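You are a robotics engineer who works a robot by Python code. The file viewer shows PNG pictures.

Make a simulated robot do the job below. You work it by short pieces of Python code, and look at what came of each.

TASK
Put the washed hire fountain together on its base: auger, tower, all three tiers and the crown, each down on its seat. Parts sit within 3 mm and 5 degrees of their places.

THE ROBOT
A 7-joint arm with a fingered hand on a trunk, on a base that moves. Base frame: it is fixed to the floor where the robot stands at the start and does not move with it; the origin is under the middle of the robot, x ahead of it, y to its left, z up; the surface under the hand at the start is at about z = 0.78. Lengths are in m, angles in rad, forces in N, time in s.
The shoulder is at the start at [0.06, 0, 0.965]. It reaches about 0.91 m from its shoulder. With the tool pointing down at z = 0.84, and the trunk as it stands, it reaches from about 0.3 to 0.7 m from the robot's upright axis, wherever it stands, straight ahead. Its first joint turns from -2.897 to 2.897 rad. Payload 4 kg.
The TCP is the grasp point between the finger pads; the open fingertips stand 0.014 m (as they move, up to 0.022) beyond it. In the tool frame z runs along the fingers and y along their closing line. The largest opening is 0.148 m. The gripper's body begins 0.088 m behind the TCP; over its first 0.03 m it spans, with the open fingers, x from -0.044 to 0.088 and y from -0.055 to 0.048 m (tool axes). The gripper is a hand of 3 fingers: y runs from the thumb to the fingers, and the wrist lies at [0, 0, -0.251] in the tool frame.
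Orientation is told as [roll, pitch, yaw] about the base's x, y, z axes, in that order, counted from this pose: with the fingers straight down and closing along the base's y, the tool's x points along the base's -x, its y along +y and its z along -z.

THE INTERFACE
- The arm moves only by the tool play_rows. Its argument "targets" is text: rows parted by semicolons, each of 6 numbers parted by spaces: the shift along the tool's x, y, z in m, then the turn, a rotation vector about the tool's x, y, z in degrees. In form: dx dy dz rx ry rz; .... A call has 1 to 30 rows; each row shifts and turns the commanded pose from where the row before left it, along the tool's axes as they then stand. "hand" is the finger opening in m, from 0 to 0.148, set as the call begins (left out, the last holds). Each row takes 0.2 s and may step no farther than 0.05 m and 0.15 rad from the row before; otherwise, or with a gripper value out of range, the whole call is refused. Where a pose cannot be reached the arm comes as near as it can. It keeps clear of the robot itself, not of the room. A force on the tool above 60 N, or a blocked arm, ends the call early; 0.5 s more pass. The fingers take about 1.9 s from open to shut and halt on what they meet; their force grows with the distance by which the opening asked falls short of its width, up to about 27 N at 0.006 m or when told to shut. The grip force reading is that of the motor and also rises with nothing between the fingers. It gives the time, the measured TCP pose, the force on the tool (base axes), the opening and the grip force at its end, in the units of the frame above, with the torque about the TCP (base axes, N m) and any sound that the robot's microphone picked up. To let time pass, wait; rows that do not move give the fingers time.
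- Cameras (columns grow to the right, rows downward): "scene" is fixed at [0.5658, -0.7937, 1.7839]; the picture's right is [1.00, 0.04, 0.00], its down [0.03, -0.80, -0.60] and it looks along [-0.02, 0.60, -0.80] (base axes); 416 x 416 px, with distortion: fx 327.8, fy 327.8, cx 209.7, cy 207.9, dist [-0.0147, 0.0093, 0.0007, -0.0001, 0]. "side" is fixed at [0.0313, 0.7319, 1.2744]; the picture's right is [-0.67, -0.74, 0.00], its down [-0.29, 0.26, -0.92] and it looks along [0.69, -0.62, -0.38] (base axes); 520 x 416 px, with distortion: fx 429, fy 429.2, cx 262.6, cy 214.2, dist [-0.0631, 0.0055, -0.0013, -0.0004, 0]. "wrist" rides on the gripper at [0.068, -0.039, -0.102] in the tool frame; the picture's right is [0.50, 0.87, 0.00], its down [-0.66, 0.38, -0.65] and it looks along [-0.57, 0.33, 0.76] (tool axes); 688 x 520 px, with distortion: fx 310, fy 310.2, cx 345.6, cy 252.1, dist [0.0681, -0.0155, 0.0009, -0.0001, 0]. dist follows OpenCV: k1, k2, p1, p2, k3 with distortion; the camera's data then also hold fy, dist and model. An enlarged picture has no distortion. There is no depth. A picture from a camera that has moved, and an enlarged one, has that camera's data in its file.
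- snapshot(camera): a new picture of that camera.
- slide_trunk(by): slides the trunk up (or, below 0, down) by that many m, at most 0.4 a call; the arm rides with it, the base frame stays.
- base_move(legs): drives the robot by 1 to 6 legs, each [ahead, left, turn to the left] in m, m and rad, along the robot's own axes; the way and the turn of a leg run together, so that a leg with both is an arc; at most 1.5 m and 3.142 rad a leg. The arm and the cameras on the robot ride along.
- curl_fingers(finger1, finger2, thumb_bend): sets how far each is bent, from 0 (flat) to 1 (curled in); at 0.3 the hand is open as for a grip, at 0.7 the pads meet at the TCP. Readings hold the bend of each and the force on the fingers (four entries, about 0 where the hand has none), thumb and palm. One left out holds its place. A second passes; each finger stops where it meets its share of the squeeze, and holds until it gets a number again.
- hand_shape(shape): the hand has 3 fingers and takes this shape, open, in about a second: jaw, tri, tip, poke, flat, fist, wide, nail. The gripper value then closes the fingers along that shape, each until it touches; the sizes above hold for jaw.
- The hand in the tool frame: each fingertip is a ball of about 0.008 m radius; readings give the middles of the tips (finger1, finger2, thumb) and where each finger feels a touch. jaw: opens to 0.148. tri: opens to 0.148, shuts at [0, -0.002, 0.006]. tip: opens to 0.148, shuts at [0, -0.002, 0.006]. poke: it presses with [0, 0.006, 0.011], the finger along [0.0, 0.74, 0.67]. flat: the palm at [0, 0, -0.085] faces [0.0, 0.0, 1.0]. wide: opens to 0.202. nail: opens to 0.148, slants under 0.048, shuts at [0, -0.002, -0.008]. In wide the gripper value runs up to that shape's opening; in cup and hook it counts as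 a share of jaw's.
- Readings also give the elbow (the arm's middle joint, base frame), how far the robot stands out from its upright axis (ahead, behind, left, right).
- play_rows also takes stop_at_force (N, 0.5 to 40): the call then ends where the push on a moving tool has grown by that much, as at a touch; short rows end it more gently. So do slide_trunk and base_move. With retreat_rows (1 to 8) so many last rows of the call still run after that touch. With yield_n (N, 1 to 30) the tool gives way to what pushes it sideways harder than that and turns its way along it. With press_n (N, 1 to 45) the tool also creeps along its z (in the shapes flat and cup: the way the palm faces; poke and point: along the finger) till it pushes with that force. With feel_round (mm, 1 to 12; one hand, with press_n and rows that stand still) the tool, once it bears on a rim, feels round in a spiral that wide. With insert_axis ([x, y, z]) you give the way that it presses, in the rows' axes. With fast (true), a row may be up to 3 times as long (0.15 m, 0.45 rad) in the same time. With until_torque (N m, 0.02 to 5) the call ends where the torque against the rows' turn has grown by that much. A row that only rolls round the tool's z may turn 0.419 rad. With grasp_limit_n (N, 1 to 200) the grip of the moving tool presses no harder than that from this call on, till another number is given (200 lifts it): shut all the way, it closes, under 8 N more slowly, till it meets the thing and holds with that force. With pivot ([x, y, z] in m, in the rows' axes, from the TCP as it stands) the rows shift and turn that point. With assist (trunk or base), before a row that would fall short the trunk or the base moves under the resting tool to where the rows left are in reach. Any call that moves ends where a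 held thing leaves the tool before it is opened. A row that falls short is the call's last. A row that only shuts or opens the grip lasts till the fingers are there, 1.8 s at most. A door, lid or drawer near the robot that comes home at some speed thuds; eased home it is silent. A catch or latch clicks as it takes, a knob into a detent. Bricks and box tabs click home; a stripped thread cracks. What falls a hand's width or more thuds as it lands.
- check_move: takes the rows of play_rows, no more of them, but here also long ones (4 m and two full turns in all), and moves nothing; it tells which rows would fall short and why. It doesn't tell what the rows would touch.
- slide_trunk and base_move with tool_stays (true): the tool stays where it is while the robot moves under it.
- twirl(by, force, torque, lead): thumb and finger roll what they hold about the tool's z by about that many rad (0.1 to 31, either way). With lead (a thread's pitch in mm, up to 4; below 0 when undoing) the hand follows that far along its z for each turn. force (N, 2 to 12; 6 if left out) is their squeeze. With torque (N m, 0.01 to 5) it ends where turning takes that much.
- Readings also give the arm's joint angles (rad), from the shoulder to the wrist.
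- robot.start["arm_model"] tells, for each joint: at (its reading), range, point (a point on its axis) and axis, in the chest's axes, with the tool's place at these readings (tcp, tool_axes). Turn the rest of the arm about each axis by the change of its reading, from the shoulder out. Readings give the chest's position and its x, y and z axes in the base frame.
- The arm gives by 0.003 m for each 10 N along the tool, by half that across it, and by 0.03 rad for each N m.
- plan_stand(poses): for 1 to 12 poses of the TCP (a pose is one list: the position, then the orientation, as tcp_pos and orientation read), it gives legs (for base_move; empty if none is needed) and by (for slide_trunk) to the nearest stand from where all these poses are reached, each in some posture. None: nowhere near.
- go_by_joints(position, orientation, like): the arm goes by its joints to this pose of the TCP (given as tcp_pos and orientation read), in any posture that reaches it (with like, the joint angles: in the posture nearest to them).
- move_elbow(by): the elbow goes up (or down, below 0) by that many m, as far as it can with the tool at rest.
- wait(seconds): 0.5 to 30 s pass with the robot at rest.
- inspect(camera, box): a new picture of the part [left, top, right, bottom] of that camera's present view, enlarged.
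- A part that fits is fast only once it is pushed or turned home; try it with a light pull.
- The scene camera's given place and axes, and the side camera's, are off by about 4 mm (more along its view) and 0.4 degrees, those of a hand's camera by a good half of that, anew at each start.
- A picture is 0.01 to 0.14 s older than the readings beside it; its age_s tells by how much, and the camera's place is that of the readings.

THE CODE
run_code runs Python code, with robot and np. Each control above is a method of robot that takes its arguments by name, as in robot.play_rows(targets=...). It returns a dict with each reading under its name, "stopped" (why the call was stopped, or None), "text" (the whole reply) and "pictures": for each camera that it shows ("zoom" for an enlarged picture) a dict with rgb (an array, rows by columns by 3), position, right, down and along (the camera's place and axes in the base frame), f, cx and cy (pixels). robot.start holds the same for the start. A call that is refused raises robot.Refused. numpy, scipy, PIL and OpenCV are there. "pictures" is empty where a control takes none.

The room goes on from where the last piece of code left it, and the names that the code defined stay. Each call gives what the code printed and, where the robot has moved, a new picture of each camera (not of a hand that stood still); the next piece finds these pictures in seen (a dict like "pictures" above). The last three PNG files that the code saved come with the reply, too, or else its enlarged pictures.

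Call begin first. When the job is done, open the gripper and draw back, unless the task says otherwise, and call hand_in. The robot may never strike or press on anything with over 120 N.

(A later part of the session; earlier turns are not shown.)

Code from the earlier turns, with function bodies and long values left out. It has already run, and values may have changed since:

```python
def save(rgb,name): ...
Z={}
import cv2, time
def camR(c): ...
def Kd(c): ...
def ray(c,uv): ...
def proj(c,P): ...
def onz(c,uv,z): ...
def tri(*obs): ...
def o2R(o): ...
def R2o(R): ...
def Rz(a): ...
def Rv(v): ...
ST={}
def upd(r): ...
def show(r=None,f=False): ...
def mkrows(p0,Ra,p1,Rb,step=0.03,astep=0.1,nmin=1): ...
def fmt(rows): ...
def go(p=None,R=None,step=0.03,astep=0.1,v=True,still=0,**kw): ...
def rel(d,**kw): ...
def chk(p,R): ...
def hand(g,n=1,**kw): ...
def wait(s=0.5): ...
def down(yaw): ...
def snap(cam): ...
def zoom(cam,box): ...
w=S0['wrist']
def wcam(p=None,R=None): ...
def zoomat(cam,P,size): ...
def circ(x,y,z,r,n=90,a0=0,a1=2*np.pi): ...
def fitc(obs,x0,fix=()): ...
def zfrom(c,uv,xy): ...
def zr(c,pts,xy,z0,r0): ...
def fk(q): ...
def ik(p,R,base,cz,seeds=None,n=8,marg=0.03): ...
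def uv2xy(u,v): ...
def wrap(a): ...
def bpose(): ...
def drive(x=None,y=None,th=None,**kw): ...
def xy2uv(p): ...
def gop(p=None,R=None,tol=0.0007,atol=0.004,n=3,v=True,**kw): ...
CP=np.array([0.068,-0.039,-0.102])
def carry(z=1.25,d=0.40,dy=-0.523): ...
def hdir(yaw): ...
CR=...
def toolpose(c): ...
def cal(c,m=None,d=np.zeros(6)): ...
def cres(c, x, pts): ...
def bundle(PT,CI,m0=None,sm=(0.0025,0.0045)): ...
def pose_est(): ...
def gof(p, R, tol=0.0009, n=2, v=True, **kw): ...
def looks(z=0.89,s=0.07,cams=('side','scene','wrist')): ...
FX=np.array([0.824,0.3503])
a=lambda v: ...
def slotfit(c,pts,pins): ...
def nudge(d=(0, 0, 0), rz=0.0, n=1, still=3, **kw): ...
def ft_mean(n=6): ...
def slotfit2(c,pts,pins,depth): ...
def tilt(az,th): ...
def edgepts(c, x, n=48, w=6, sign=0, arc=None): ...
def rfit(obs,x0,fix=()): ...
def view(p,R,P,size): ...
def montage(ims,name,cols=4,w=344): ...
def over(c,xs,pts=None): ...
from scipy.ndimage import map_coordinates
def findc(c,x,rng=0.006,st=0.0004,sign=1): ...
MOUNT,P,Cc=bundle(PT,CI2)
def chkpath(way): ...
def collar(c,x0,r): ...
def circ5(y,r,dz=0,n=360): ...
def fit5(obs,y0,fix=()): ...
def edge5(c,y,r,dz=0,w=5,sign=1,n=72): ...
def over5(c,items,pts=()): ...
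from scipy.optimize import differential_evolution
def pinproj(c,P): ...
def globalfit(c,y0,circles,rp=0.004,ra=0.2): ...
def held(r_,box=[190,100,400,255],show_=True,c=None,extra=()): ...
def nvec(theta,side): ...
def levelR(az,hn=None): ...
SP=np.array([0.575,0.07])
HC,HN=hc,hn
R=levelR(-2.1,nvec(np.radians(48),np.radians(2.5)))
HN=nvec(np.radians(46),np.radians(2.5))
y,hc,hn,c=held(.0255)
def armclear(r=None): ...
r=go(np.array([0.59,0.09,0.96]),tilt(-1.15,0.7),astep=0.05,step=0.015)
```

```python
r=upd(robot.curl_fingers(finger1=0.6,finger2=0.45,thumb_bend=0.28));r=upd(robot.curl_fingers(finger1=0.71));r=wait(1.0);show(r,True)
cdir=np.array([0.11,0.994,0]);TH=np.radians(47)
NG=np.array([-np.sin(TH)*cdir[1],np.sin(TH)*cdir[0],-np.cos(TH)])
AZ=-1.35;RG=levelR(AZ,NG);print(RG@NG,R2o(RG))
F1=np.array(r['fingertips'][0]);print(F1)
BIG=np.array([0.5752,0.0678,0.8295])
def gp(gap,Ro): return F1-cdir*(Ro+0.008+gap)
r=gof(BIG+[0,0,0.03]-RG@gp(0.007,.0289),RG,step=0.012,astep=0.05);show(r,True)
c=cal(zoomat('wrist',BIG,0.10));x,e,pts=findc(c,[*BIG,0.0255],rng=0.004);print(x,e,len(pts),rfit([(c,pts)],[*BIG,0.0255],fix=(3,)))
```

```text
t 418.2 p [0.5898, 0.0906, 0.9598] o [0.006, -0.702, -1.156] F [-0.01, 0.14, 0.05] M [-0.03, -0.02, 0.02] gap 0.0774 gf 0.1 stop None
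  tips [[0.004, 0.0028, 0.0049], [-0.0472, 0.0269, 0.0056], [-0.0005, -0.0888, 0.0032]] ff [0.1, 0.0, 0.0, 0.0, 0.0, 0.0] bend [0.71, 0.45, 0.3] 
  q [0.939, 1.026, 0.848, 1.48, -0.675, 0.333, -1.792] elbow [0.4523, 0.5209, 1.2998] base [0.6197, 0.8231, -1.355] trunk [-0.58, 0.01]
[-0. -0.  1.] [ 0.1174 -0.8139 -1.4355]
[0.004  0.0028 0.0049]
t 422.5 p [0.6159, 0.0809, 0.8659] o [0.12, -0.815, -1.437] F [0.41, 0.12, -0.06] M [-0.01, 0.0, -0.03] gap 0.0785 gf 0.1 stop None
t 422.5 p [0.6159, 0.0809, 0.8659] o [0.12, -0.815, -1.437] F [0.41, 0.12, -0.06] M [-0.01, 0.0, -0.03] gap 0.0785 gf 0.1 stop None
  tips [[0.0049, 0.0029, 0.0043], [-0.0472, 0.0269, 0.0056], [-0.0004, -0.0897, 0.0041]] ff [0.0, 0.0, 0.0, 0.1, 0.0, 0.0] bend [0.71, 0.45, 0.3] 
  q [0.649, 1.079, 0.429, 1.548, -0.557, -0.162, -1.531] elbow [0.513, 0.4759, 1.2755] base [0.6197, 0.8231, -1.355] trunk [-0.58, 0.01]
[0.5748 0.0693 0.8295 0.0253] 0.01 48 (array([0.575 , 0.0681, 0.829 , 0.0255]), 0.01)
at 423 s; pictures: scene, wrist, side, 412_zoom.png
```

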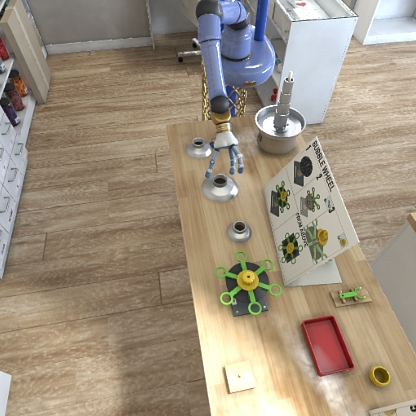

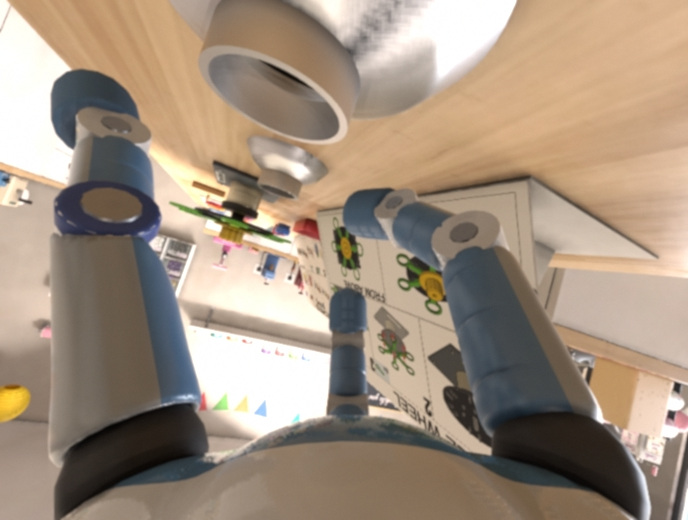

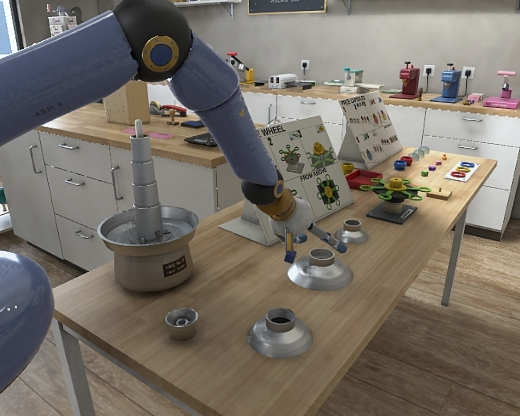

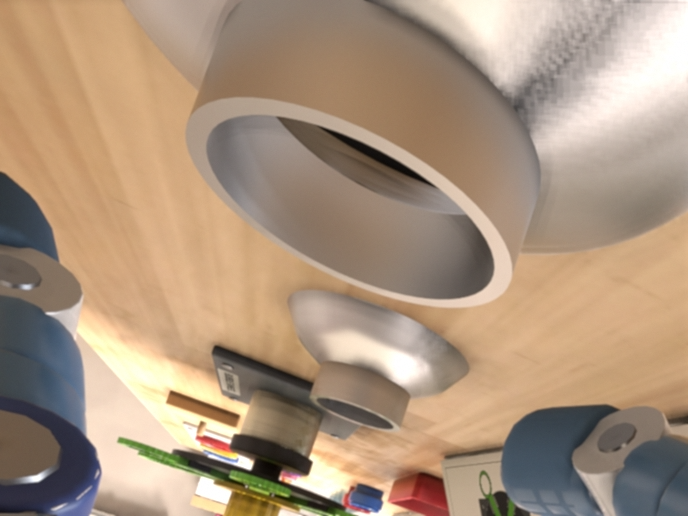

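```python
BIG=np.array([0.575,0.068,0.8293])
GA=np.array([0.0017,-0.034,0.0055])
r=gof(BIG+[0,0,-0.0075]-RG@(GA-0.006*cdir),RG,step=0.004,stop_at_force=3,n=1)
def inhand(r_,guess):
    global HC,HN
    tp,tR=pose_est();HC=tR.T@(np.array(guess)-tp);HN=tR.T@np.array([0,0,1.])
    return held(r_,box=[160,80,400,255])
y,hc,hn,c=inhand(.0255,BIG);tp,tR=c['T']
want=GA+NG*0.0075;d=tR@(hc-want);print('move',d)
if np.linalg.norm(d)<0.012 and not r['stopped']:
    r=nudge(d,n=6,stop_at_force=2.5,grasp_limit_n=10);show(r,True)
    y,hc,hn,c=inhand(.0255,y[:3]);print(hc-want)
```

```text
t 426.3 p [0.6112, 0.0793, 0.8294] o [0.108, -0.807, -1.431] F [-0.03, 0.08, -0.16] M [0.05, 0.01, -0.02] gap 0.0785 gf 0.0 stop None
held [0.5761 0.0661 0.8332 0.0925 0.1394] -3.6 0.58 40 in hand [-0.0085 -0.0371 -0.0004] theta 53.4 side 10.8
move [-0.0033 -0.0035  0.0037]
t 428.3 p [0.6103, 0.0765, 0.8335] o [0.108, -0.807, -1.431] F [-0.14, 0.36, -0.09] M [-0.01, 0.01, -0.02] gap 0.0785 gf 0.0 stop None
t 428.3 p [0.6103, 0.0765, 0.8335] o [0.108, -0.807, -1.431] F [-0.14, 0.36, -0.09] M [-0.01, 0.01, -0.02] gap 0.0785 gf 0.0 stop None
  tips [[0.0049, 0.0029, 0.0043], [-0.0472, 0.0269, 0.0056], [-0.0004, -0.0897, 0.0041]] ff [0.1, 0.0, 0.0, 0.0, 0.0, 0.1] bend [0.71, 0.45, 0.3] 
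  q [0.632, 1.161, 0.408, 1.478, -0.578, -0.171, -1.532] elbow [0.5135, 0.4652, 1.2499] base [0.6197, 0.8231, -1.355] trunk [-0.58, 0.01]
held [ 0.5745  0.0678  0.83   -0.001  -0.0006] -4.07 0.15 69 in hand [ 0.0004 -0.0361  0.0007] theta 46.3 side 4.3
[ 0.0042 -0.0027  0.0003]
at 428 s; pictures: scene, wrist, side, held.png
```

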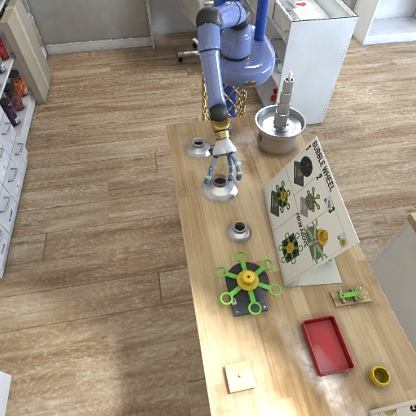

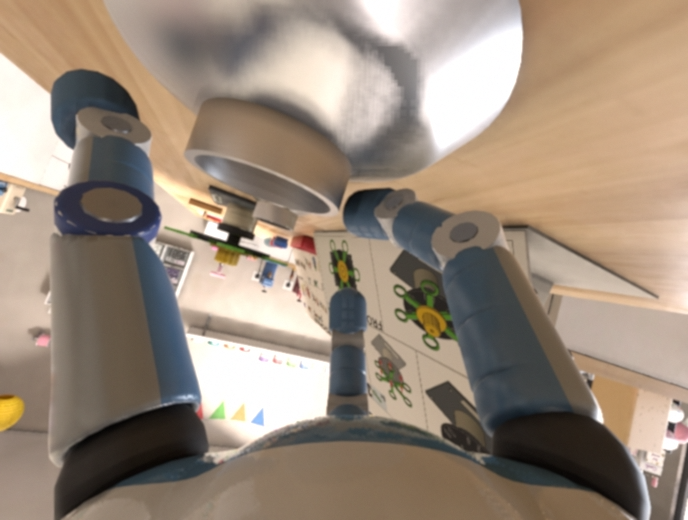

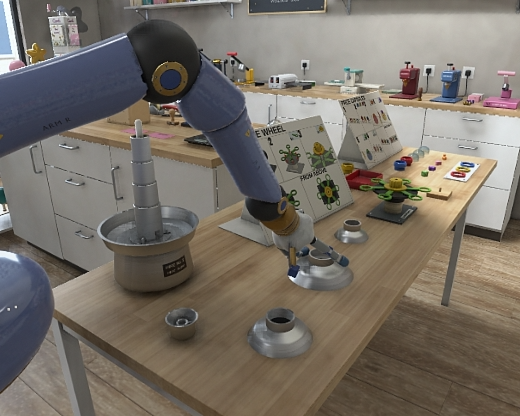

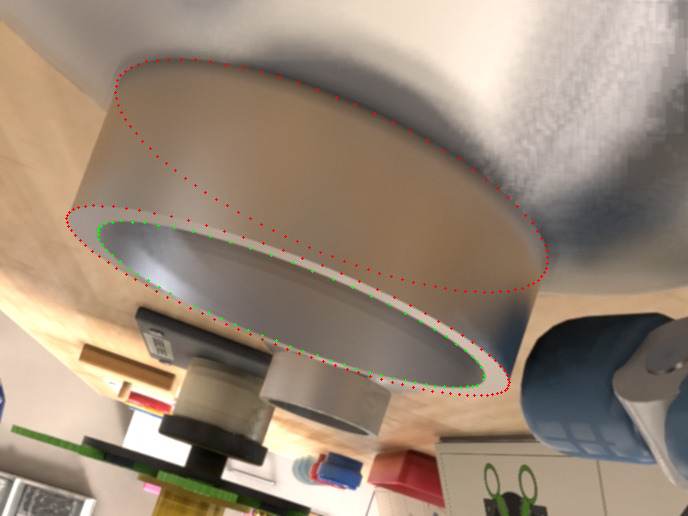

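```python
def held(r_,box=[170,80,410,260],show_=True,c=None,extra=(),rp=0.004,ra=0.15):
    c=cal(zoom('wrist',box)) if c is None else c;tp,tR=c['T'];n=tR@HN;y0=np.r_[tp+tR@HC,-n[1],n[0]]
    best=None
    for k,(a_,b_) in enumerate([(rp,ra),(rp/2,ra/3)]):
        y,f=globalfit(c,y0,[(r_,0),(r_+.0034,0)],a_,b_)
        if best is None or f<best[1]:best=(y,f)
    y,f=best
    pts=edge5(c,y,r_,w=2.5,sign=0);y2,e=fit5([(c,pts,r_,0)],y)
    if np.abs(y2-y)[:3].max()<0.0012:y=y2
    hc=tR.T@(y[:3]-tp);hn=tR.T@Rv([y[3],y[4],0])@np.array([0,0,1.])
    print('held',y,round(f,2),e,len(pts),'in hand',hc,'theta',round(np.degrees(np.arctan2(-hn[0],-hn[2])),1),'side',round(np.degrees(hn[1]),1))
    if show_:save(over5(c,[(y,r_+.0034,0),(y,r_+.0034,-.017)]+list(extra),pts),'held.png')
    return y,hc,hn,c
def inhand(r_,guess):
    global HC,HN
    tp,tR=pose_est();HC=tR.T@(np.array(guess)-tp);HN=tR.T@np.array([0,0,1.])
    return held(r_,box=[160,80,400,255],ra=0.015)
tp,tR=c['T'];d=tR@(hc-want);print(d)
r=nudge(d,n=6,stop_at_force=2.5,grasp_limit_n=10);show(r,True)
y,hc,hn,c=inhand(.0255,y[:3]);print(hc-want)
if np.linalg.norm(hc-want)<0.002:
    r=upd(robot.curl_fingers(thumb_bend=0.36));r=upd(robot.curl_fingers(thumb_bend=0.5));r=wait(1.0);show(r,True);print(r.get('touch'))
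    HC=hc+[0.001,0.007,0];HN=hn
    y,hc,hn,c=held(.0255)
```

```text
[-0.0029  0.0021 -0.0034]
t 430.3 p [0.6071, 0.0769, 0.8299] o [0.108, -0.807, -1.431] F [0.03, 0.05, -0.24] M [0.0, 0.01, 0.03] gap 0.0785 gf 0.1 stop None
t 430.3 p [0.6071, 0.0769, 0.8299] o [0.108, -0.807, -1.431] F [0.03, 0.05, -0.24] M [0.0, 0.01, 0.03] gap 0.0785 gf 0.1 stop None
  tips [[0.0049, 0.0029, 0.0043], [-0.0472, 0.0269, 0.0056], [-0.0004, -0.0897, 0.0041]] ff [0.1, 0.1, 0.0, 0.1, 0.1, 0.0] bend [0.71, 0.45, 0.3] 
  q [0.639, 1.169, 0.41, 1.478, -0.583, -0.175, -1.534] elbow [0.5102, 0.463, 1.2451] base [0.6197, 0.8231, -1.355] trunk [-0.58, 0.01]
held [ 0.5747  0.0678  0.8297 -0.0005 -0.0006] -4.05 0.14 70 in hand [-0.003  -0.0337 -0.0003] theta 46.3 side 4.2
[ 0.0007 -0.0003 -0.0007]
t 433.9 p [0.6069, 0.0768, 0.8299] o [0.108, -0.807, -1.431] F [-0.24, -0.03, 0.08] M [-0.01, 0.01, 0.01] gap 0.0601 gf 0.6 stop None
  tips [[0.0049, 0.0029, 0.0043], [-0.0472, 0.0269, 0.0056], [-0.0004, -0.0711, 0.009]] ff [0.1, 0.0, 0.1, 0.1, 0.4, 0.1] bend [0.71, 0.45, 0.35] 
  q [0.639, 1.169, 0.41, 1.477, -0.583, -0.175, -1.534] elbow [0.5102, 0.463, 1.2451] base [0.6197, 0.8231, -1.355] trunk [-0.58, 0.01]
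[None, None, [0.0013, -0.0601, -0.0088]]
held [0.584  0.0684 0.8325 0.1031 0.1226] -3.58 0.44 42 in hand [-0.0055 -0.0241 -0.0007] theta 53.8 side 9.7
at 434 s; pictures: scene, wrist, side, held.png
```

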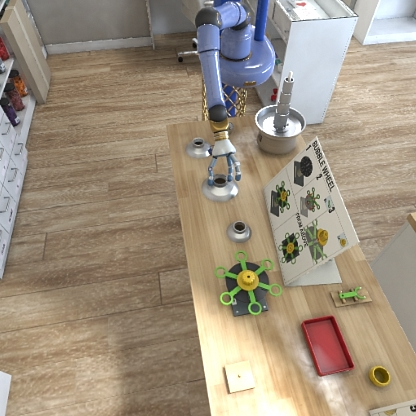

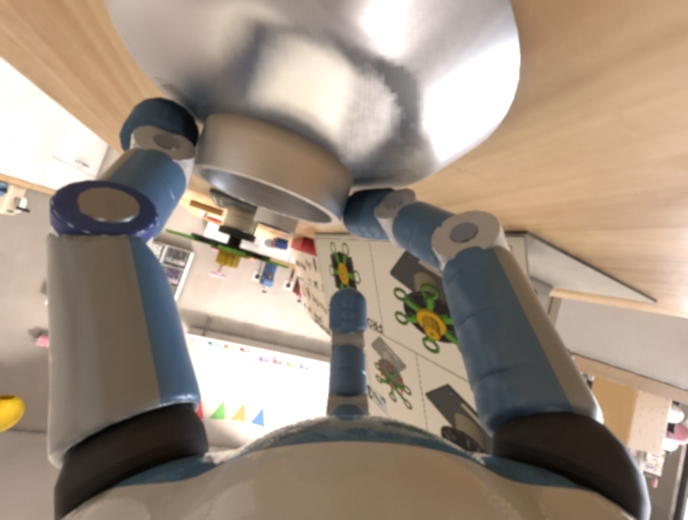

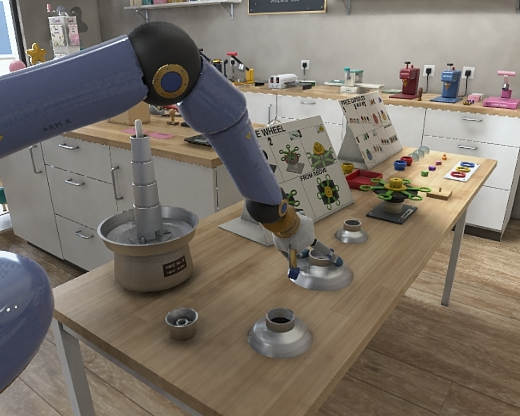

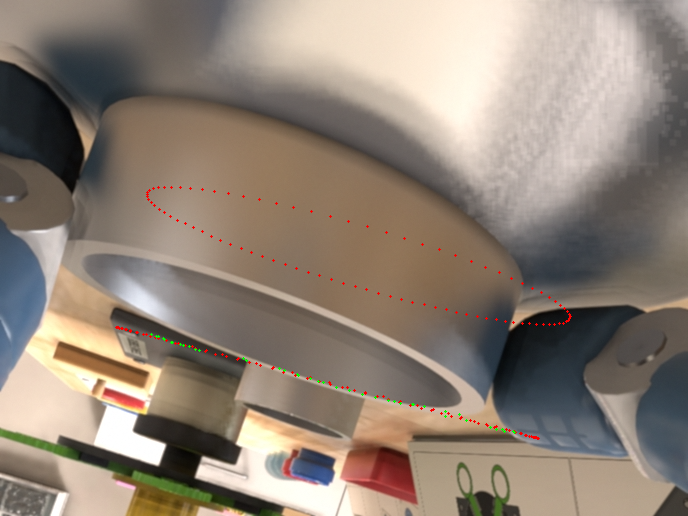

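```python
r=upd(robot.curl_fingers(finger1=0.61,thumb_bend=0.33));r=wait(0.5);show(r,True)
cdir=np.array([0.175,0.9846,0]);TH=np.radians(48)
NG=np.array([-np.sin(TH)*cdir[1],np.sin(TH)*cdir[0],-np.cos(TH)])
RG=levelR(AZ,NG);GA=np.array([0.006,-0.0245,0.006]);BIG=np.array([0.5747,0.0678,0.8297])
r=nudge([0,0,0.003])
r=go(BIG+[0,0,-0.0075]-RG@GA+[0,0,0.003],RG,step=0.002,astep=0.01,stop_at_force=3,still=3)
y,hc,hn,c=inhand(.0255,BIG);tp,tR=c['T'];want=GA+NG*0.0075;d=tR@(hc-want);print('move',d)
if np.linalg.norm(d)<0.007 and not r['stopped']:
    r=nudge(d,n=4,stop_at_force=2.5,grasp_limit_n=11);show(r,True)
    y,hc,hn,c=inhand(.0255,y[:3]);print(hc-want)
```

```text
t 435.7 p [0.6081, 0.0772, 0.8313] o [0.108, -0.807, -1.433] F [0.0, -0.35, 1.75] M [0.04, -0.04, -0.02] gap 0.0807 gf 1.3 stop None
  tips [[0.0176, 0.0122, 0.0043], [-0.0472, 0.0269, 0.0056], [-0.0001, -0.0824, 0.0046]] ff [2.9, 0.0, 0.1, 0.1, 0.0, 0.0] bend [0.63, 0.45, 0.33] 
  q [0.639, 1.168, 0.412, 1.478, -0.583, -0.175, -1.534] elbow [0.5102, 0.463, 1.2451] base [0.6197, 0.8231, -1.355] trunk [-0.58, 0.01]
t 437.0 p [0.6088, 0.0765, 0.8331] o [0.108, -0.804, -1.431] F [0.67, 0.31, 2.12] M [0.0, 0.03, 0.01] gap 0.0825 gf 0.0 stop None
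t 439.5 p [0.597, 0.075, 0.8384] o [0.194, -0.824, -1.495] F [0.16, 0.18, 0.6] M [0.04, -0.01, 0.01] gap 0.0817 gf 0.8 stop None
  err 0.0024 0.0042
held [0.5771 0.0674 0.8299 0.0076 0.003 ] -4.13 0.16 71 in hand [ 0.0016 -0.0211  0.0058] theta 48.3 side 7.6
move [ 0.0035 -0.0022 -0.0037]
t 441.3 p [0.6003, 0.0717, 0.8351] o [0.196, -0.829, -1.497] F [0.74, 0.57, 2.16] M [-0.01, -0.03, -0.02] gap 0.0791 gf 1.7 stop stopped in row 7: the force on the tool changed by as much as was asked; the commanded pose now lies on the row's line, as far along as the tool got
t 441.3 p [0.6003, 0.0717, 0.8351] o [0.196, -0.829, -1.497] F [0.74, 0.57, 2.16] M [-0.01, -0.03, -0.02] gap 0.0791 gf 1.7 stop stopped in row 7: the force on the tool changed by as much as was asked; the commanded pose now lies on the row's line, as far along as the tool got
  tips [[0.0199, 0.0096, 0.0034], [-0.0472, 0.0269, 0.0056], [-0.0001, -0.0824, 0.0046]] ff [3.2, 0.0, 0.1, 0.0, 0.1, 0.1] bend [0.63, 0.45, 0.33] 
  q [0.747, 1.222, 0.539, 1.447, -0.675, -0.136, -1.529] elbow [0.4814, 0.4743, 1.2335] base [0.6197, 0.823, -1.355] trunk [-0.58, 0.01]
held [0.5746 0.0671 0.8296 0.0041 0.0018] -4.12 0.13 66 in hand [ 0.0016 -0.0263  0.0003] theta 48.3 side 7.6
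[ 0.0011 -0.0028 -0.0007]
at 441 s; pictures: scene, wrist, side, held.png
```

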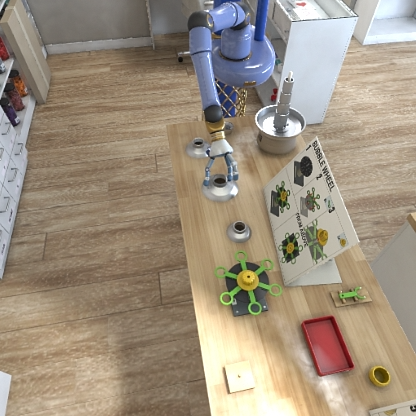

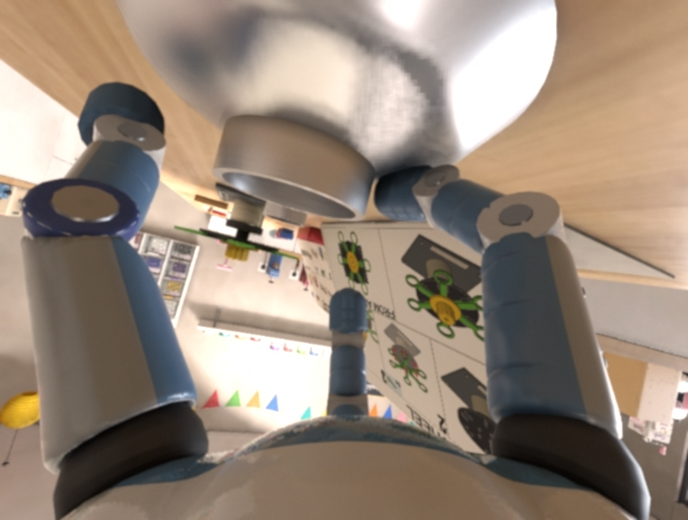

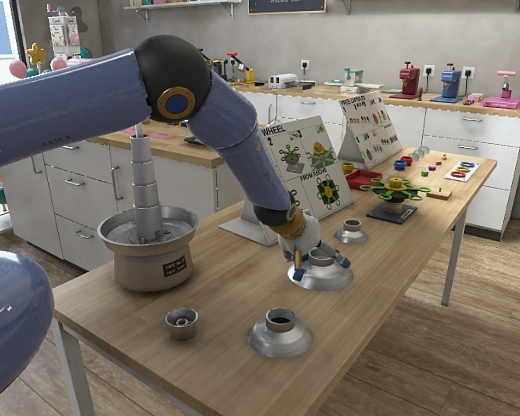

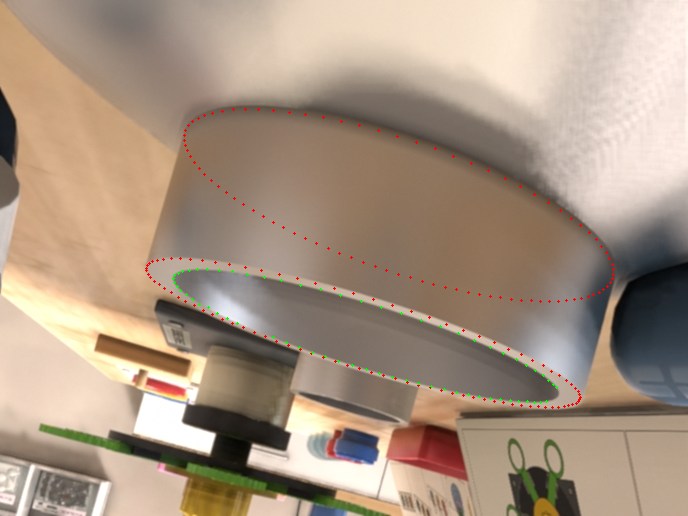

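```python
r=upd(robot.curl_fingers(finger1=0.66,thumb_bend=0.38));show(r,True);print(r.get('touch'))
r=upd(robot.curl_fingers(finger1=0.68,thumb_bend=0.52));r=wait(1.0);show(r,True);print(r.get('touch'))
HC=hc+[0,0.002,0];HN=hn
y,hc,hn,c=held(.0255,ra=0.06)
```

```text
t 442.3 p [0.6007, 0.0713, 0.8339] o [0.194, -0.825, -1.494] F [0.06, -0.06, 0.74] M [0.01, -0.02, 0.02] gap 0.0658 gf 0.4 stop None
  tips [[0.0136, 0.0083, 0.0059], [-0.0472, 0.0269, 0.0056], [0.0001, -0.0708, 0.0057]] ff [0.3, 0.1, 0.0, 0.1, 0.1, 0.0] bend [0.65, 0.45, 0.39] 
  q [0.745, 1.223, 0.538, 1.445, -0.675, -0.136, -1.531] elbow [0.484, 0.4692, 1.2296] base [0.6197, 0.8231, -1.355] trunk [-0.58, 0.01]
None
t 444.5 p [0.6006, 0.0712, 0.8338] o [0.194, -0.824, -1.495] F [-0.17, 0.02, 0.02] M [0.01, -0.05, -0.01] gap 0.0503 gf 8.7 stop None
  tips [[0.0102, 0.0144, 0.0081], [-0.0472, 0.0269, 0.0056], [0.0002, -0.0506, 0.0075]] ff [8.6, 0.0, 0.0, 0.0, 9.1, 0.1] bend [0.64, 0.45, 0.51] 
  q [0.747, 1.225, 0.539, 1.445, -0.677, -0.134, -1.531] elbow [0.4795, 0.472, 1.2288] base [0.6197, 0.8231, -1.355] trunk [-0.58, 0.01]
[[0.0107, 0.0095, 0.0072], None, [0.0016, -0.046, 0.0026]]
held [ 0.5806  0.0703  0.8305 -0.0037  0.0218] -3.42 0.37 48 in hand [ 0.0022 -0.019  -0.0023] theta 47.9 side 8.8
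at 445 s; pictures: scene, wrist, side, held.png
```

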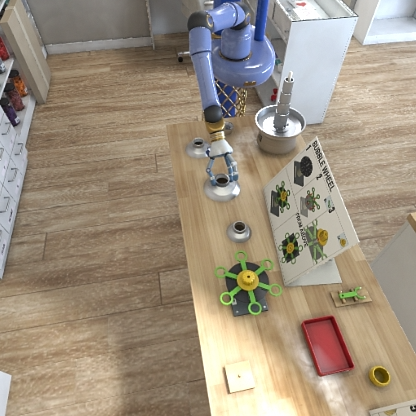

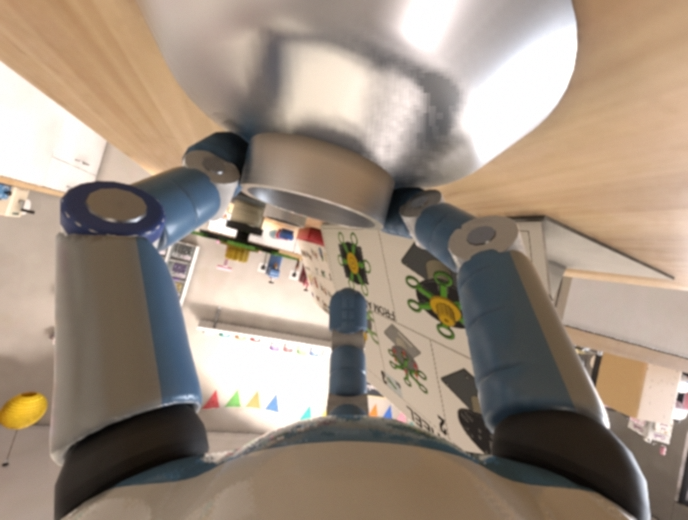

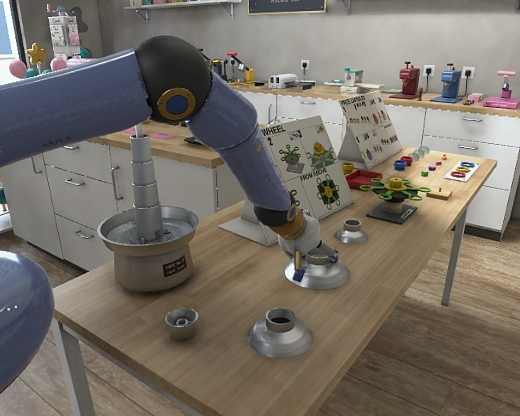

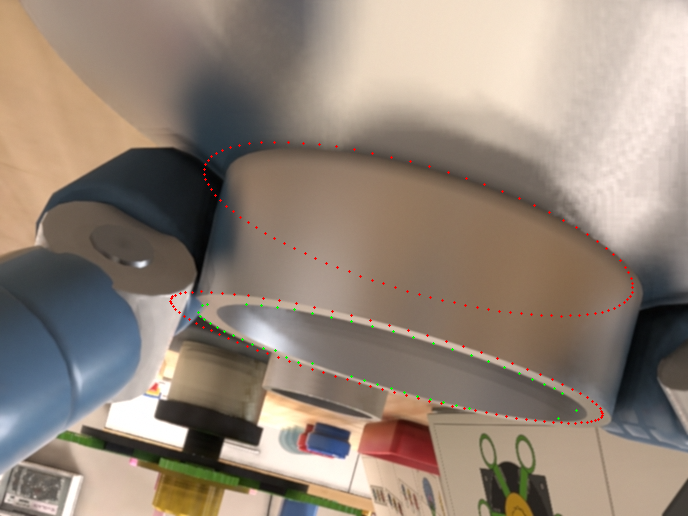

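```python
HC=np.array([0.002,-0.017,0.001]);HN=nvec(np.radians(48.3),np.radians(7.6))
y,HC,HN,c=held(.0255,c=c,ra=0.05,show_=False);i0=over5(c,[(y,.0289,0),(y,.0289,-.017)])
r=nudge([0,0,0.02],n=6);show(r,True)
y,HC,HN,c=held(.0255,ra=0.1,show_=False);i1=over5(c,[(y,.0289,0),(y,.0289,-.017)])
for k in range(2):
    r=nudge([-0.03,0.05,0.0],n=6,still=0);r=nudge([0.03,-0.05,0.0],n=6,still=3)
show(r,True)
y,HC,HN,c=held(.0255,ra=0.1,show_=False);i2=over5(c,[(y,.0289,0),(y,.0289,-.017)])
montage([i0,i1,i2],'m.png',cols=3,w=500)
```

```text
held [0.5835 0.068  0.8299 0.0073 0.0112] -4.14 0.15 66 in hand [ 0.001  -0.0168  0.0005] theta 48.4 side 8.1
t 446.4 p [0.6, 0.0715, 0.8537] o [0.194, -0.824, -1.495] F [-0.04, 0.04, -1.18] M [0.02, -0.01, 0.0] gap 0.0502 gf 9.1 stop None
t 446.4 p [0.6, 0.0715, 0.8537] o [0.194, -0.824, -1.495] F [-0.04, 0.04, -1.18] M [0.02, -0.01, 0.0] gap 0.0502 gf 9.1 stop None
  tips [[0.0112, 0.0153, 0.0093], [-0.0472, 0.0269, 0.0056], [-0.0008, -0.0487, 0.0079]] ff [8.4, 0.0, 0.0, 0.0, 8.5, 0.0] bend [0.64, 0.45, 0.51] 
  q [0.759, 1.182, 0.555, 1.47, -0.677, -0.112, -1.518] elbow [0.481, 0.4778, 1.2455] base [0.6197, 0.8231, -1.355] trunk [-0.58, 0.01]
held [ 0.5856  0.0674  0.8492 -0.0085  0.0295] -3.99 0.2 54 in hand [ 0.0009 -0.0156  0.002 ] theta 47.7 side 9.3
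t 448.0 p [0.5699, 0.1221, 0.8534] o [0.196, -0.828, -1.494] F [-0.1, 1.4, -1.2] M [-0.03, -0.02, -0.01] gap 0.0502 gf 8.6 stop None
t 449.9 p [0.5991, 0.0715, 0.8519] o [0.195, -0.825, -1.494] F [-0.25, 0.09, -1.03] M [0.01, -0.01, -0.01] gap 0.0498 gf 8.8 stop None
t 451.5 p [0.5694, 0.1237, 0.8521] o [0.193, -0.827, -1.494] F [0.5, 0.0, -2.4] M [0.0, -0.06, 0.0] gap 0.0498 gf 8.6 stop None
t 453.4 p [0.601, 0.0717, 0.8531] o [0.194, -0.825, -1.495] F [-0.05, -0.26, -1.38] M [0.0, -0.02, 0.0] gap 0.0497 gf 9.1 stop None
t 453.4 p [0.601, 0.0717, 0.8531] o [0.194, -0.825, -1.495] F [-0.05, -0.26, -1.38] M [0.0, -0.02, 0.0] gap 0.0497 gf 9.1 stop None
  tips [[0.0121, 0.0152, 0.009], [-0.0472, 0.0269, 0.0056], [-0.0008, -0.0487, 0.0079]] ff [8.3, 0.0, 0.1, 0.1, 8.4, 0.0] bend [0.64, 0.45, 0.51] 
  q [0.75, 1.175, 0.541, 1.473, -0.714, -0.119, -1.471] elbow [0.4817, 0.4781, 1.2438] base [0.6197, 0.8231, -1.355] trunk [-0.58, 0.01]
held [ 0.5843  0.0687  0.8491 -0.0118  0.0312] -4.03 0.14 61 in hand [ 0.0019 -0.0162  0.0005] theta 47.6 side 9.4
at 453 s; pictures: scene, wrist, side, m.png
```

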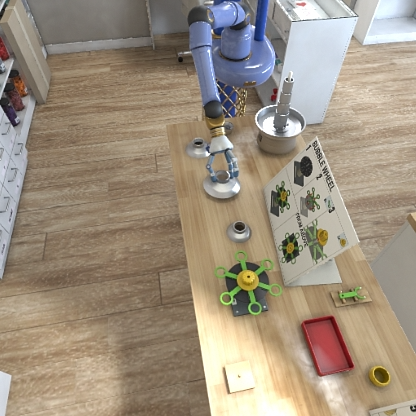

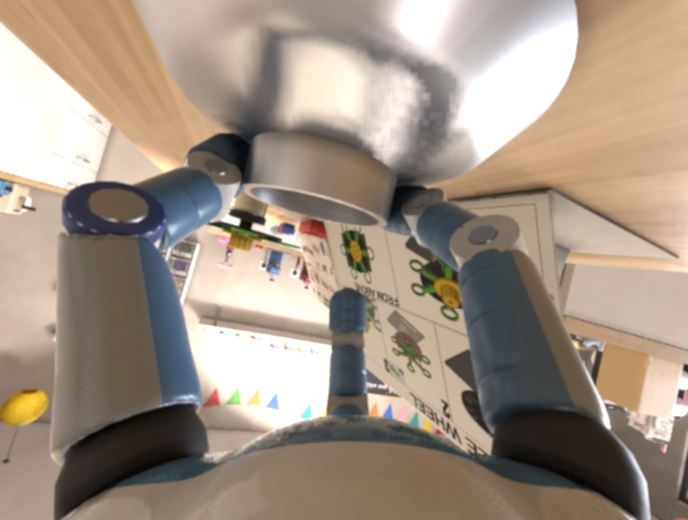

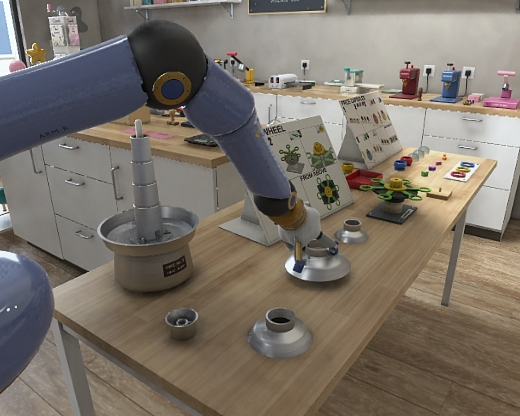

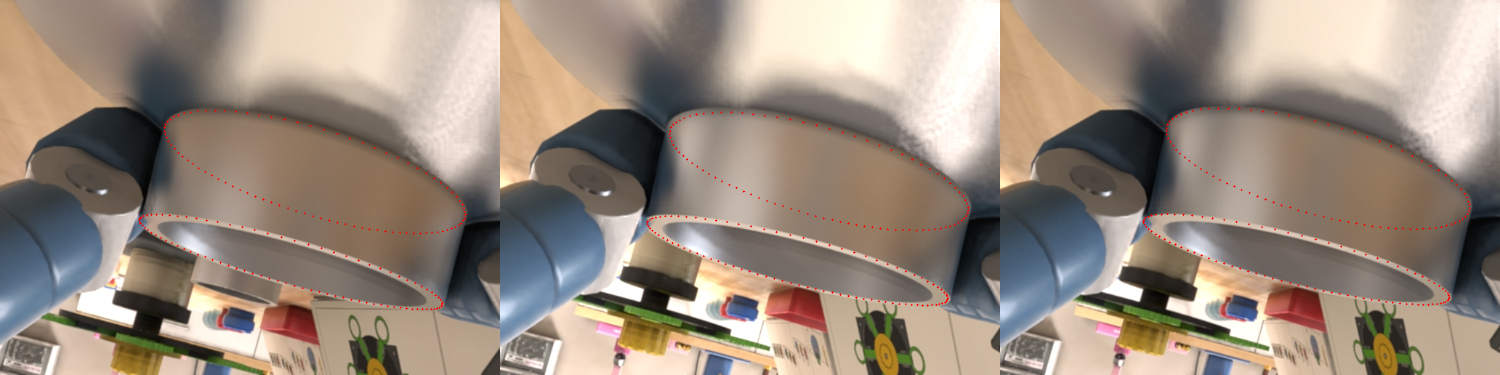

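```python
r=upd(robot.curl_fingers(finger2=0.0));r=wait(1.0);show(r,True)
wc=dict(w);wc.update(position=CP+MOUNT[:3]);M_=CR@Rv(MOUNT[3:]).T;wc.update(right=M_[0],down=M_[1],along=M_[2])
def onx(uv,x): o,v=ray(wc,uv);return o+v*(x-o[0])/v[0]
print('thumb .3 PIP',onx((100,203),.009),'DIP',onx((118,124),.008),' thumb .7 PIP',onx((228,229),.009),'DIP',onx((311,210),.008))
cw=snap('wrist')
y,HC,HN,c=held(.0255,ra=0.06,show_=False)
Z['k5']=zoomat('side',y[:3]+[0,0.03,0.04],0.24);Z['k6']=zoomat('scene',y[:3]+[0,0.03,0.04],0.24)
```

```text
t 455.5 p [0.6009, 0.0718, 0.8531] o [0.194, -0.825, -1.495] F [0.12, -0.07, -1.03] M [0.0, 0.0, 0.01] gap 0.0488 gf 9.6 stop None
  tips [[0.0148, 0.0171, 0.0099], [-0.07, 0.0402, 0.0012], [-0.0002, -0.0441, 0.0054]] ff [9.1, 0.1, 0.0, 0.1, 9.7, 0.0] bend [0.61, 0.31, 0.5] 
  q [0.75, 1.175, 0.541, 1.473, -0.714, -0.12, -1.471] elbow [0.4817, 0.4781, 1.2438] base [0.6197, 0.8231, -1.355] trunk [-0.58, 0.01]
thumb .3 PIP [ 0.009  -0.0665 -0.0466] DIP [ 0.008  -0.0789 -0.0141]  thumb .7 PIP [ 0.009  -0.0416 -0.0389] DIP [ 0.008  -0.0197 -0.0114]
held [ 0.5878  0.0729  0.8485 -0.0767  0.0857] -3.64 0.51 38 in hand [ 0.005  -0.0119 -0.0011] theta 44.6 side 13.2
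at 456 s; pictures: scene, wrist, side, 457_zoom.png, 458_zoom.png, 459_zoom.png
```

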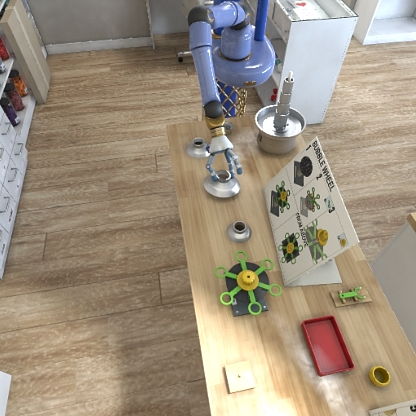

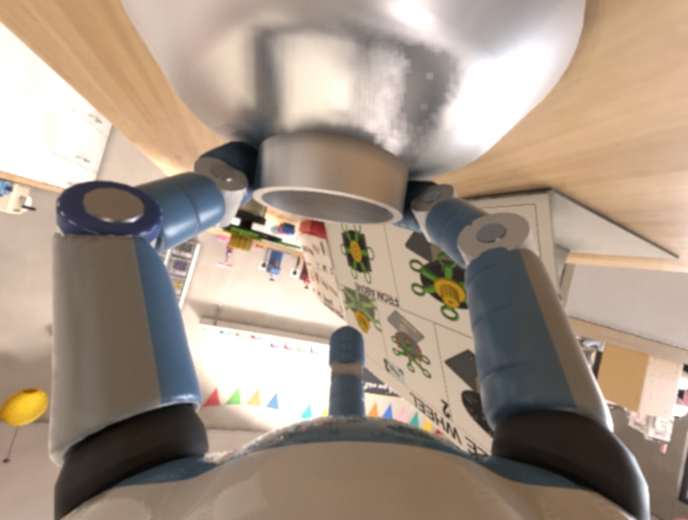

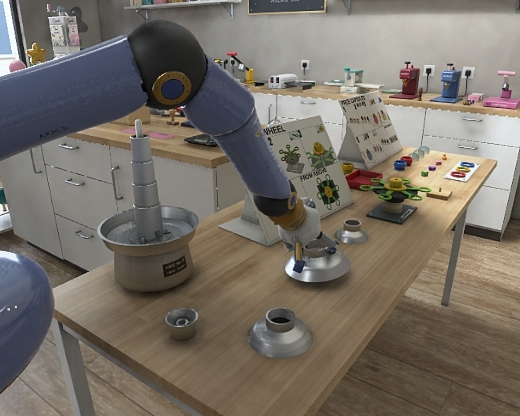

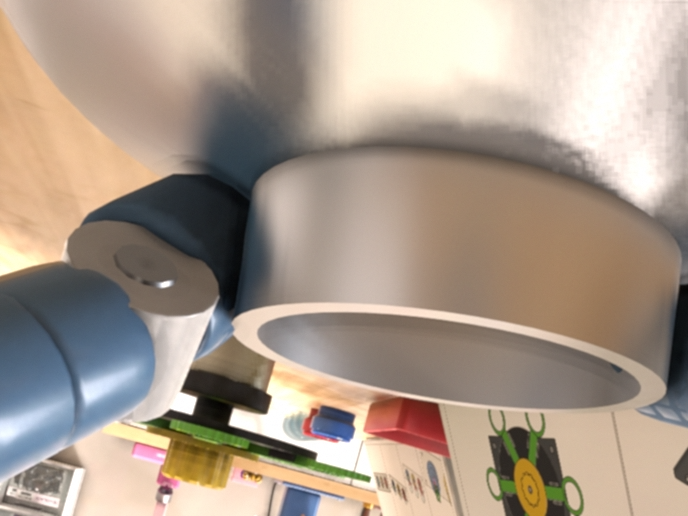

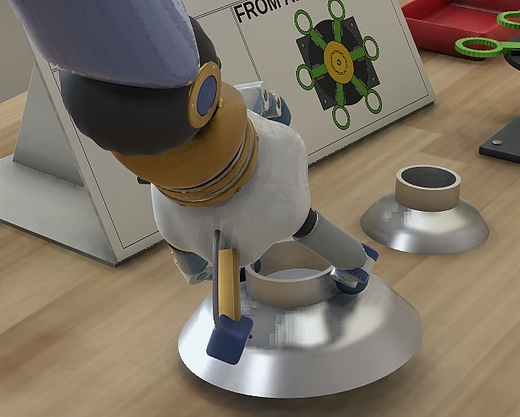

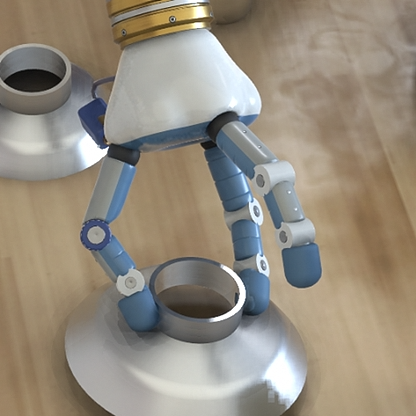

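```python
r=nudge([0,0,-0.024],n=14,stop_at_force=2.5);show(r,True)
r=upd(robot.curl_fingers(thumb_bend=0.33));r=wait(0.5);show(r,True)
r=nudge([0,0,0.04],n=6,grasp_limit_n=200)
r=upd(robot.curl_fingers(finger1=0.6,finger2=0.1,thumb_bend=0.3));r=wait(1.0)
r=upd(robot.curl_fingers(finger1=0.685));r=wait(1.0);show(r,True)
c=cal(zoomat('wrist',BIG,0.12));x,e,pts=findc(c,[0.585,0.069,0.8297,0.0255],rng=0.012,st=0.0008);print(x,e,len(pts),rfit([(c,pts)],x*[1,1,1,0]+[0,0,0,.0255],fix=(3,)))
save(over(c,[x],pts),'m.png')
```

```text
t 458.9 p [0.6007, 0.0721, 0.8313] o [0.199, -0.826, -1.499] F [0.5, -0.6, -0.6] M [0.05, -0.07, 0.0] gap 0.0483 gf 9.3 stop stopped in row 14: the force on the tool changed by as much as was asked; the commanded pose now lies on the row's line, as far along as the tool got
t 458.9 p [0.6007, 0.0721, 0.8313] o [0.199, -0.826, -1.499] F [0.5, -0.6, -0.6] M [0.05, -0.07, 0.0] gap 0.0483 gf 9.3 stop stopped in row 14: the force on the tool changed by as much as was asked; the commanded pose now lies on the row's line, as far along as the tool got
  tips [[0.0111, 0.0186, 0.0091], [-0.07, 0.0402, 0.0012], [-0.0002, -0.0441, 0.0054]] ff [9.1, 0.0, 0.0, 0.0, 8.9, 0.1] bend [0.63, 0.31, 0.51] 
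  q [0.738, 1.222, 0.524, 1.449, -0.723, -0.145, -1.473] elbow [0.4832, 0.4727, 1.228] base [0.6198, 0.8231, -1.355] trunk [-0.58, 0.01]
t 460.7 p [0.6004, 0.0719, 0.8314] o [0.194, -0.826, -1.494] F [-0.03, 0.18, 0.16] M [0.01, 0.03, 0.0] gap 0.0736 gf 0.1 stop None
  tips [[0.0111, 0.0186, 0.0091], [-0.0869, 0.0508, -0.0075], [0.0004, -0.0702, 0.0069]] ff [0.1, 0.1, 0.0, 0.1, 0.1, 0.1] bend [0.63, 0.14, 0.42] 
  q [0.735, 1.218, 0.518, 1.449, -0.719, -0.148, -1.475] elbow [0.4834, 0.4713, 1.2325] base [0.6197, 0.8231, -1.355] trunk [-0.58, 0.01]
t 462.6 p [0.599, 0.0729, 0.8718] o [0.194, -0.826, -1.494] F [0.02, 0.14, 0.5] M [0.0, 0.03, -0.04] gap 0.0801 gf 0.1 stop None
t 466.5 p [0.5989, 0.0729, 0.8717] o [0.194, -0.826, -1.494] F [-0.1, 0.04, -0.03] M [0.0, 0.04, 0.0] gap 0.0739 gf 0.0 stop None
  tips [[0.0101, 0.0062, 0.0059], [-0.0901, 0.0519, -0.0064], [0.0, -0.0826, 0.0063]] ff [0.0, 0.0, 0.0, 0.0, 0.0, 0.0] bend [0.68, 0.1, 0.32] 
  q [0.764, 1.133, 0.557, 1.499, -0.723, -0.101, -1.452] elbow [0.4818, 0.482, 1.2583] base [0.6197, 0.8231, -1.355] trunk [-0.58, 0.01]
[0.5824 0.0758 0.8297 0.0253] 0.23 48 (array([0.5828, 0.075 , 0.8293, 0.0255]), 0.23)
at 467 s; pictures: scene, wrist, side, m.png
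```

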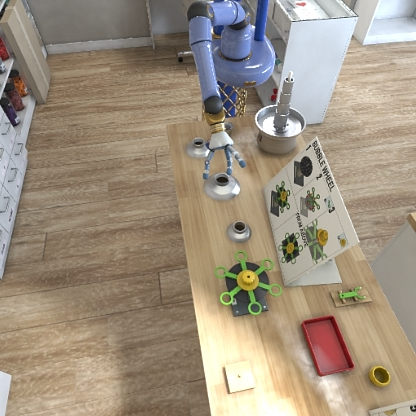

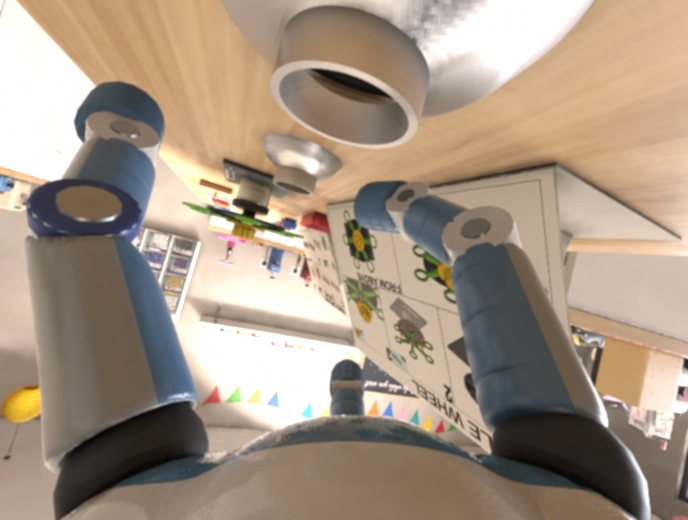

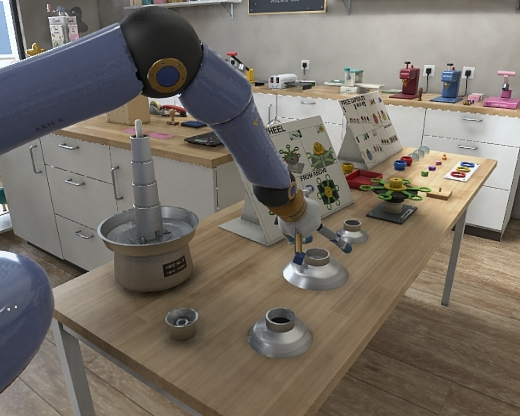

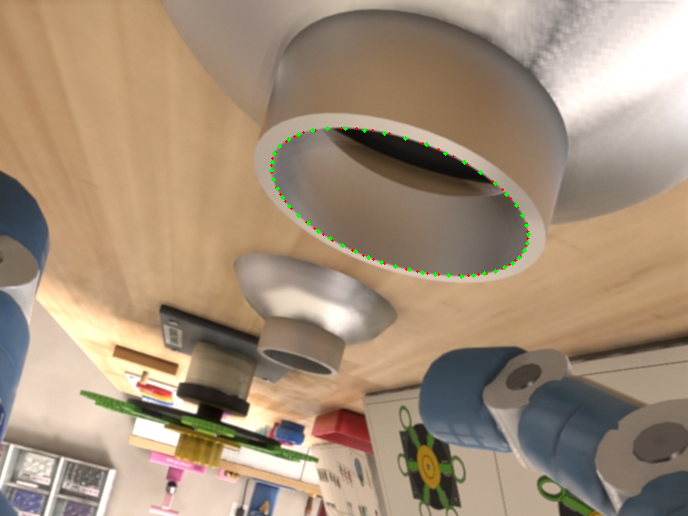

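```python
cdir=np.array([0.12,0.9928,0]);TH=np.radians(48)
NG=np.array([-np.sin(TH)*cdir[1],np.sin(TH)*cdir[0],-np.cos(TH)])
RG=levelR(AZ,NG);GA=np.array([0.003,-0.0305,0.007]);BIG=np.array([0.5827,0.0752,0.8296])
def approach(T,r_,GA,back=0.004):
    r=gof(T+[0,0,0.02]-RG@(GA-back*cdir),RG,step=0.008,astep=0.03,n=1)
    r=go(T+[0,0,-0.0055]-RG@(GA-back*cdir),RG,step=0.004,stop_at_force=3,still=3)
    y,hc,hn,c=inhand(r_,T);tp,tR=c['T'];want=GA+NG*0.0075;d=tR@(hc-want);print('move',d)
    if np.linalg.norm(d)<0.009 and not r['stopped']:
        r=nudge(d,n=5,stop_at_force=2.5);show(r,True)
        y,hc,hn,c=inhand(r_,y[:3]);print('left',hc-want)
    return y,hc,hn,c,want
y,hc,hn,c,want=approach(BIG,.0255,GA)
```

```text
t 468.9 p [0.6159, 0.0868, 0.8592] o [0.13, -0.828, -1.445] F [-0.01, 0.45, 0.12] M [0.0, 0.0, -0.02] gap 0.0737 gf 0.0 stop None
t 471.1 p [0.6127, 0.084, 0.8349] o [0.13, -0.828, -1.445] F [-0.16, 0.16, 0.36] M [0.0, 0.01, 0.04] gap 0.0737 gf 0.2 stop None
  err 0.0032 0.0027
held [ 0.5821  0.0742  0.8288 -0.0002 -0.0005] -4.06 0.27 71 in hand [-0.     -0.0327  0.0036] theta 47.7 side 5.0
move [-0.0026 -0.0001 -0.0032]
t 472.9 p [0.6121, 0.0844, 0.8318] o [0.13, -0.828, -1.445] F [0.21, 0.14, -0.13] M [0.0, 0.04, -0.01] gap 0.0737 gf 0.1 stop None
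t 472.9 p [0.6121, 0.0844, 0.8318] o [0.13, -0.828, -1.445] F [0.21, 0.14, -0.13] M [0.0, 0.04, -0.01] gap 0.0737 gf 0.1 stop None
  tips [[0.0101, 0.0062, 0.0059], [-0.0901, 0.0519, -0.0064], [0.0, -0.0826, 0.0063]] ff [0.1, 0.0, 0.1, 0.0, 0.1, 0.1] bend [0.68, 0.1, 0.32] 
  q [0.623, 1.148, 0.374, 1.524, -0.632, -0.244, -1.456] elbow [0.5134, 0.4628, 1.2491] base [0.6197, 0.8231, -1.355] trunk [-0.58, 0.01]
held [ 0.5831  0.0742  0.829  -0.0007 -0.0013] -3.99 0.21 69 in hand [-0.0023 -0.0297  0.0019] theta 47.7 side 5.0
left [ 0.0003  0.0001 -0.    ]
at 473 s; pictures: scene, wrist, side, held.png
```

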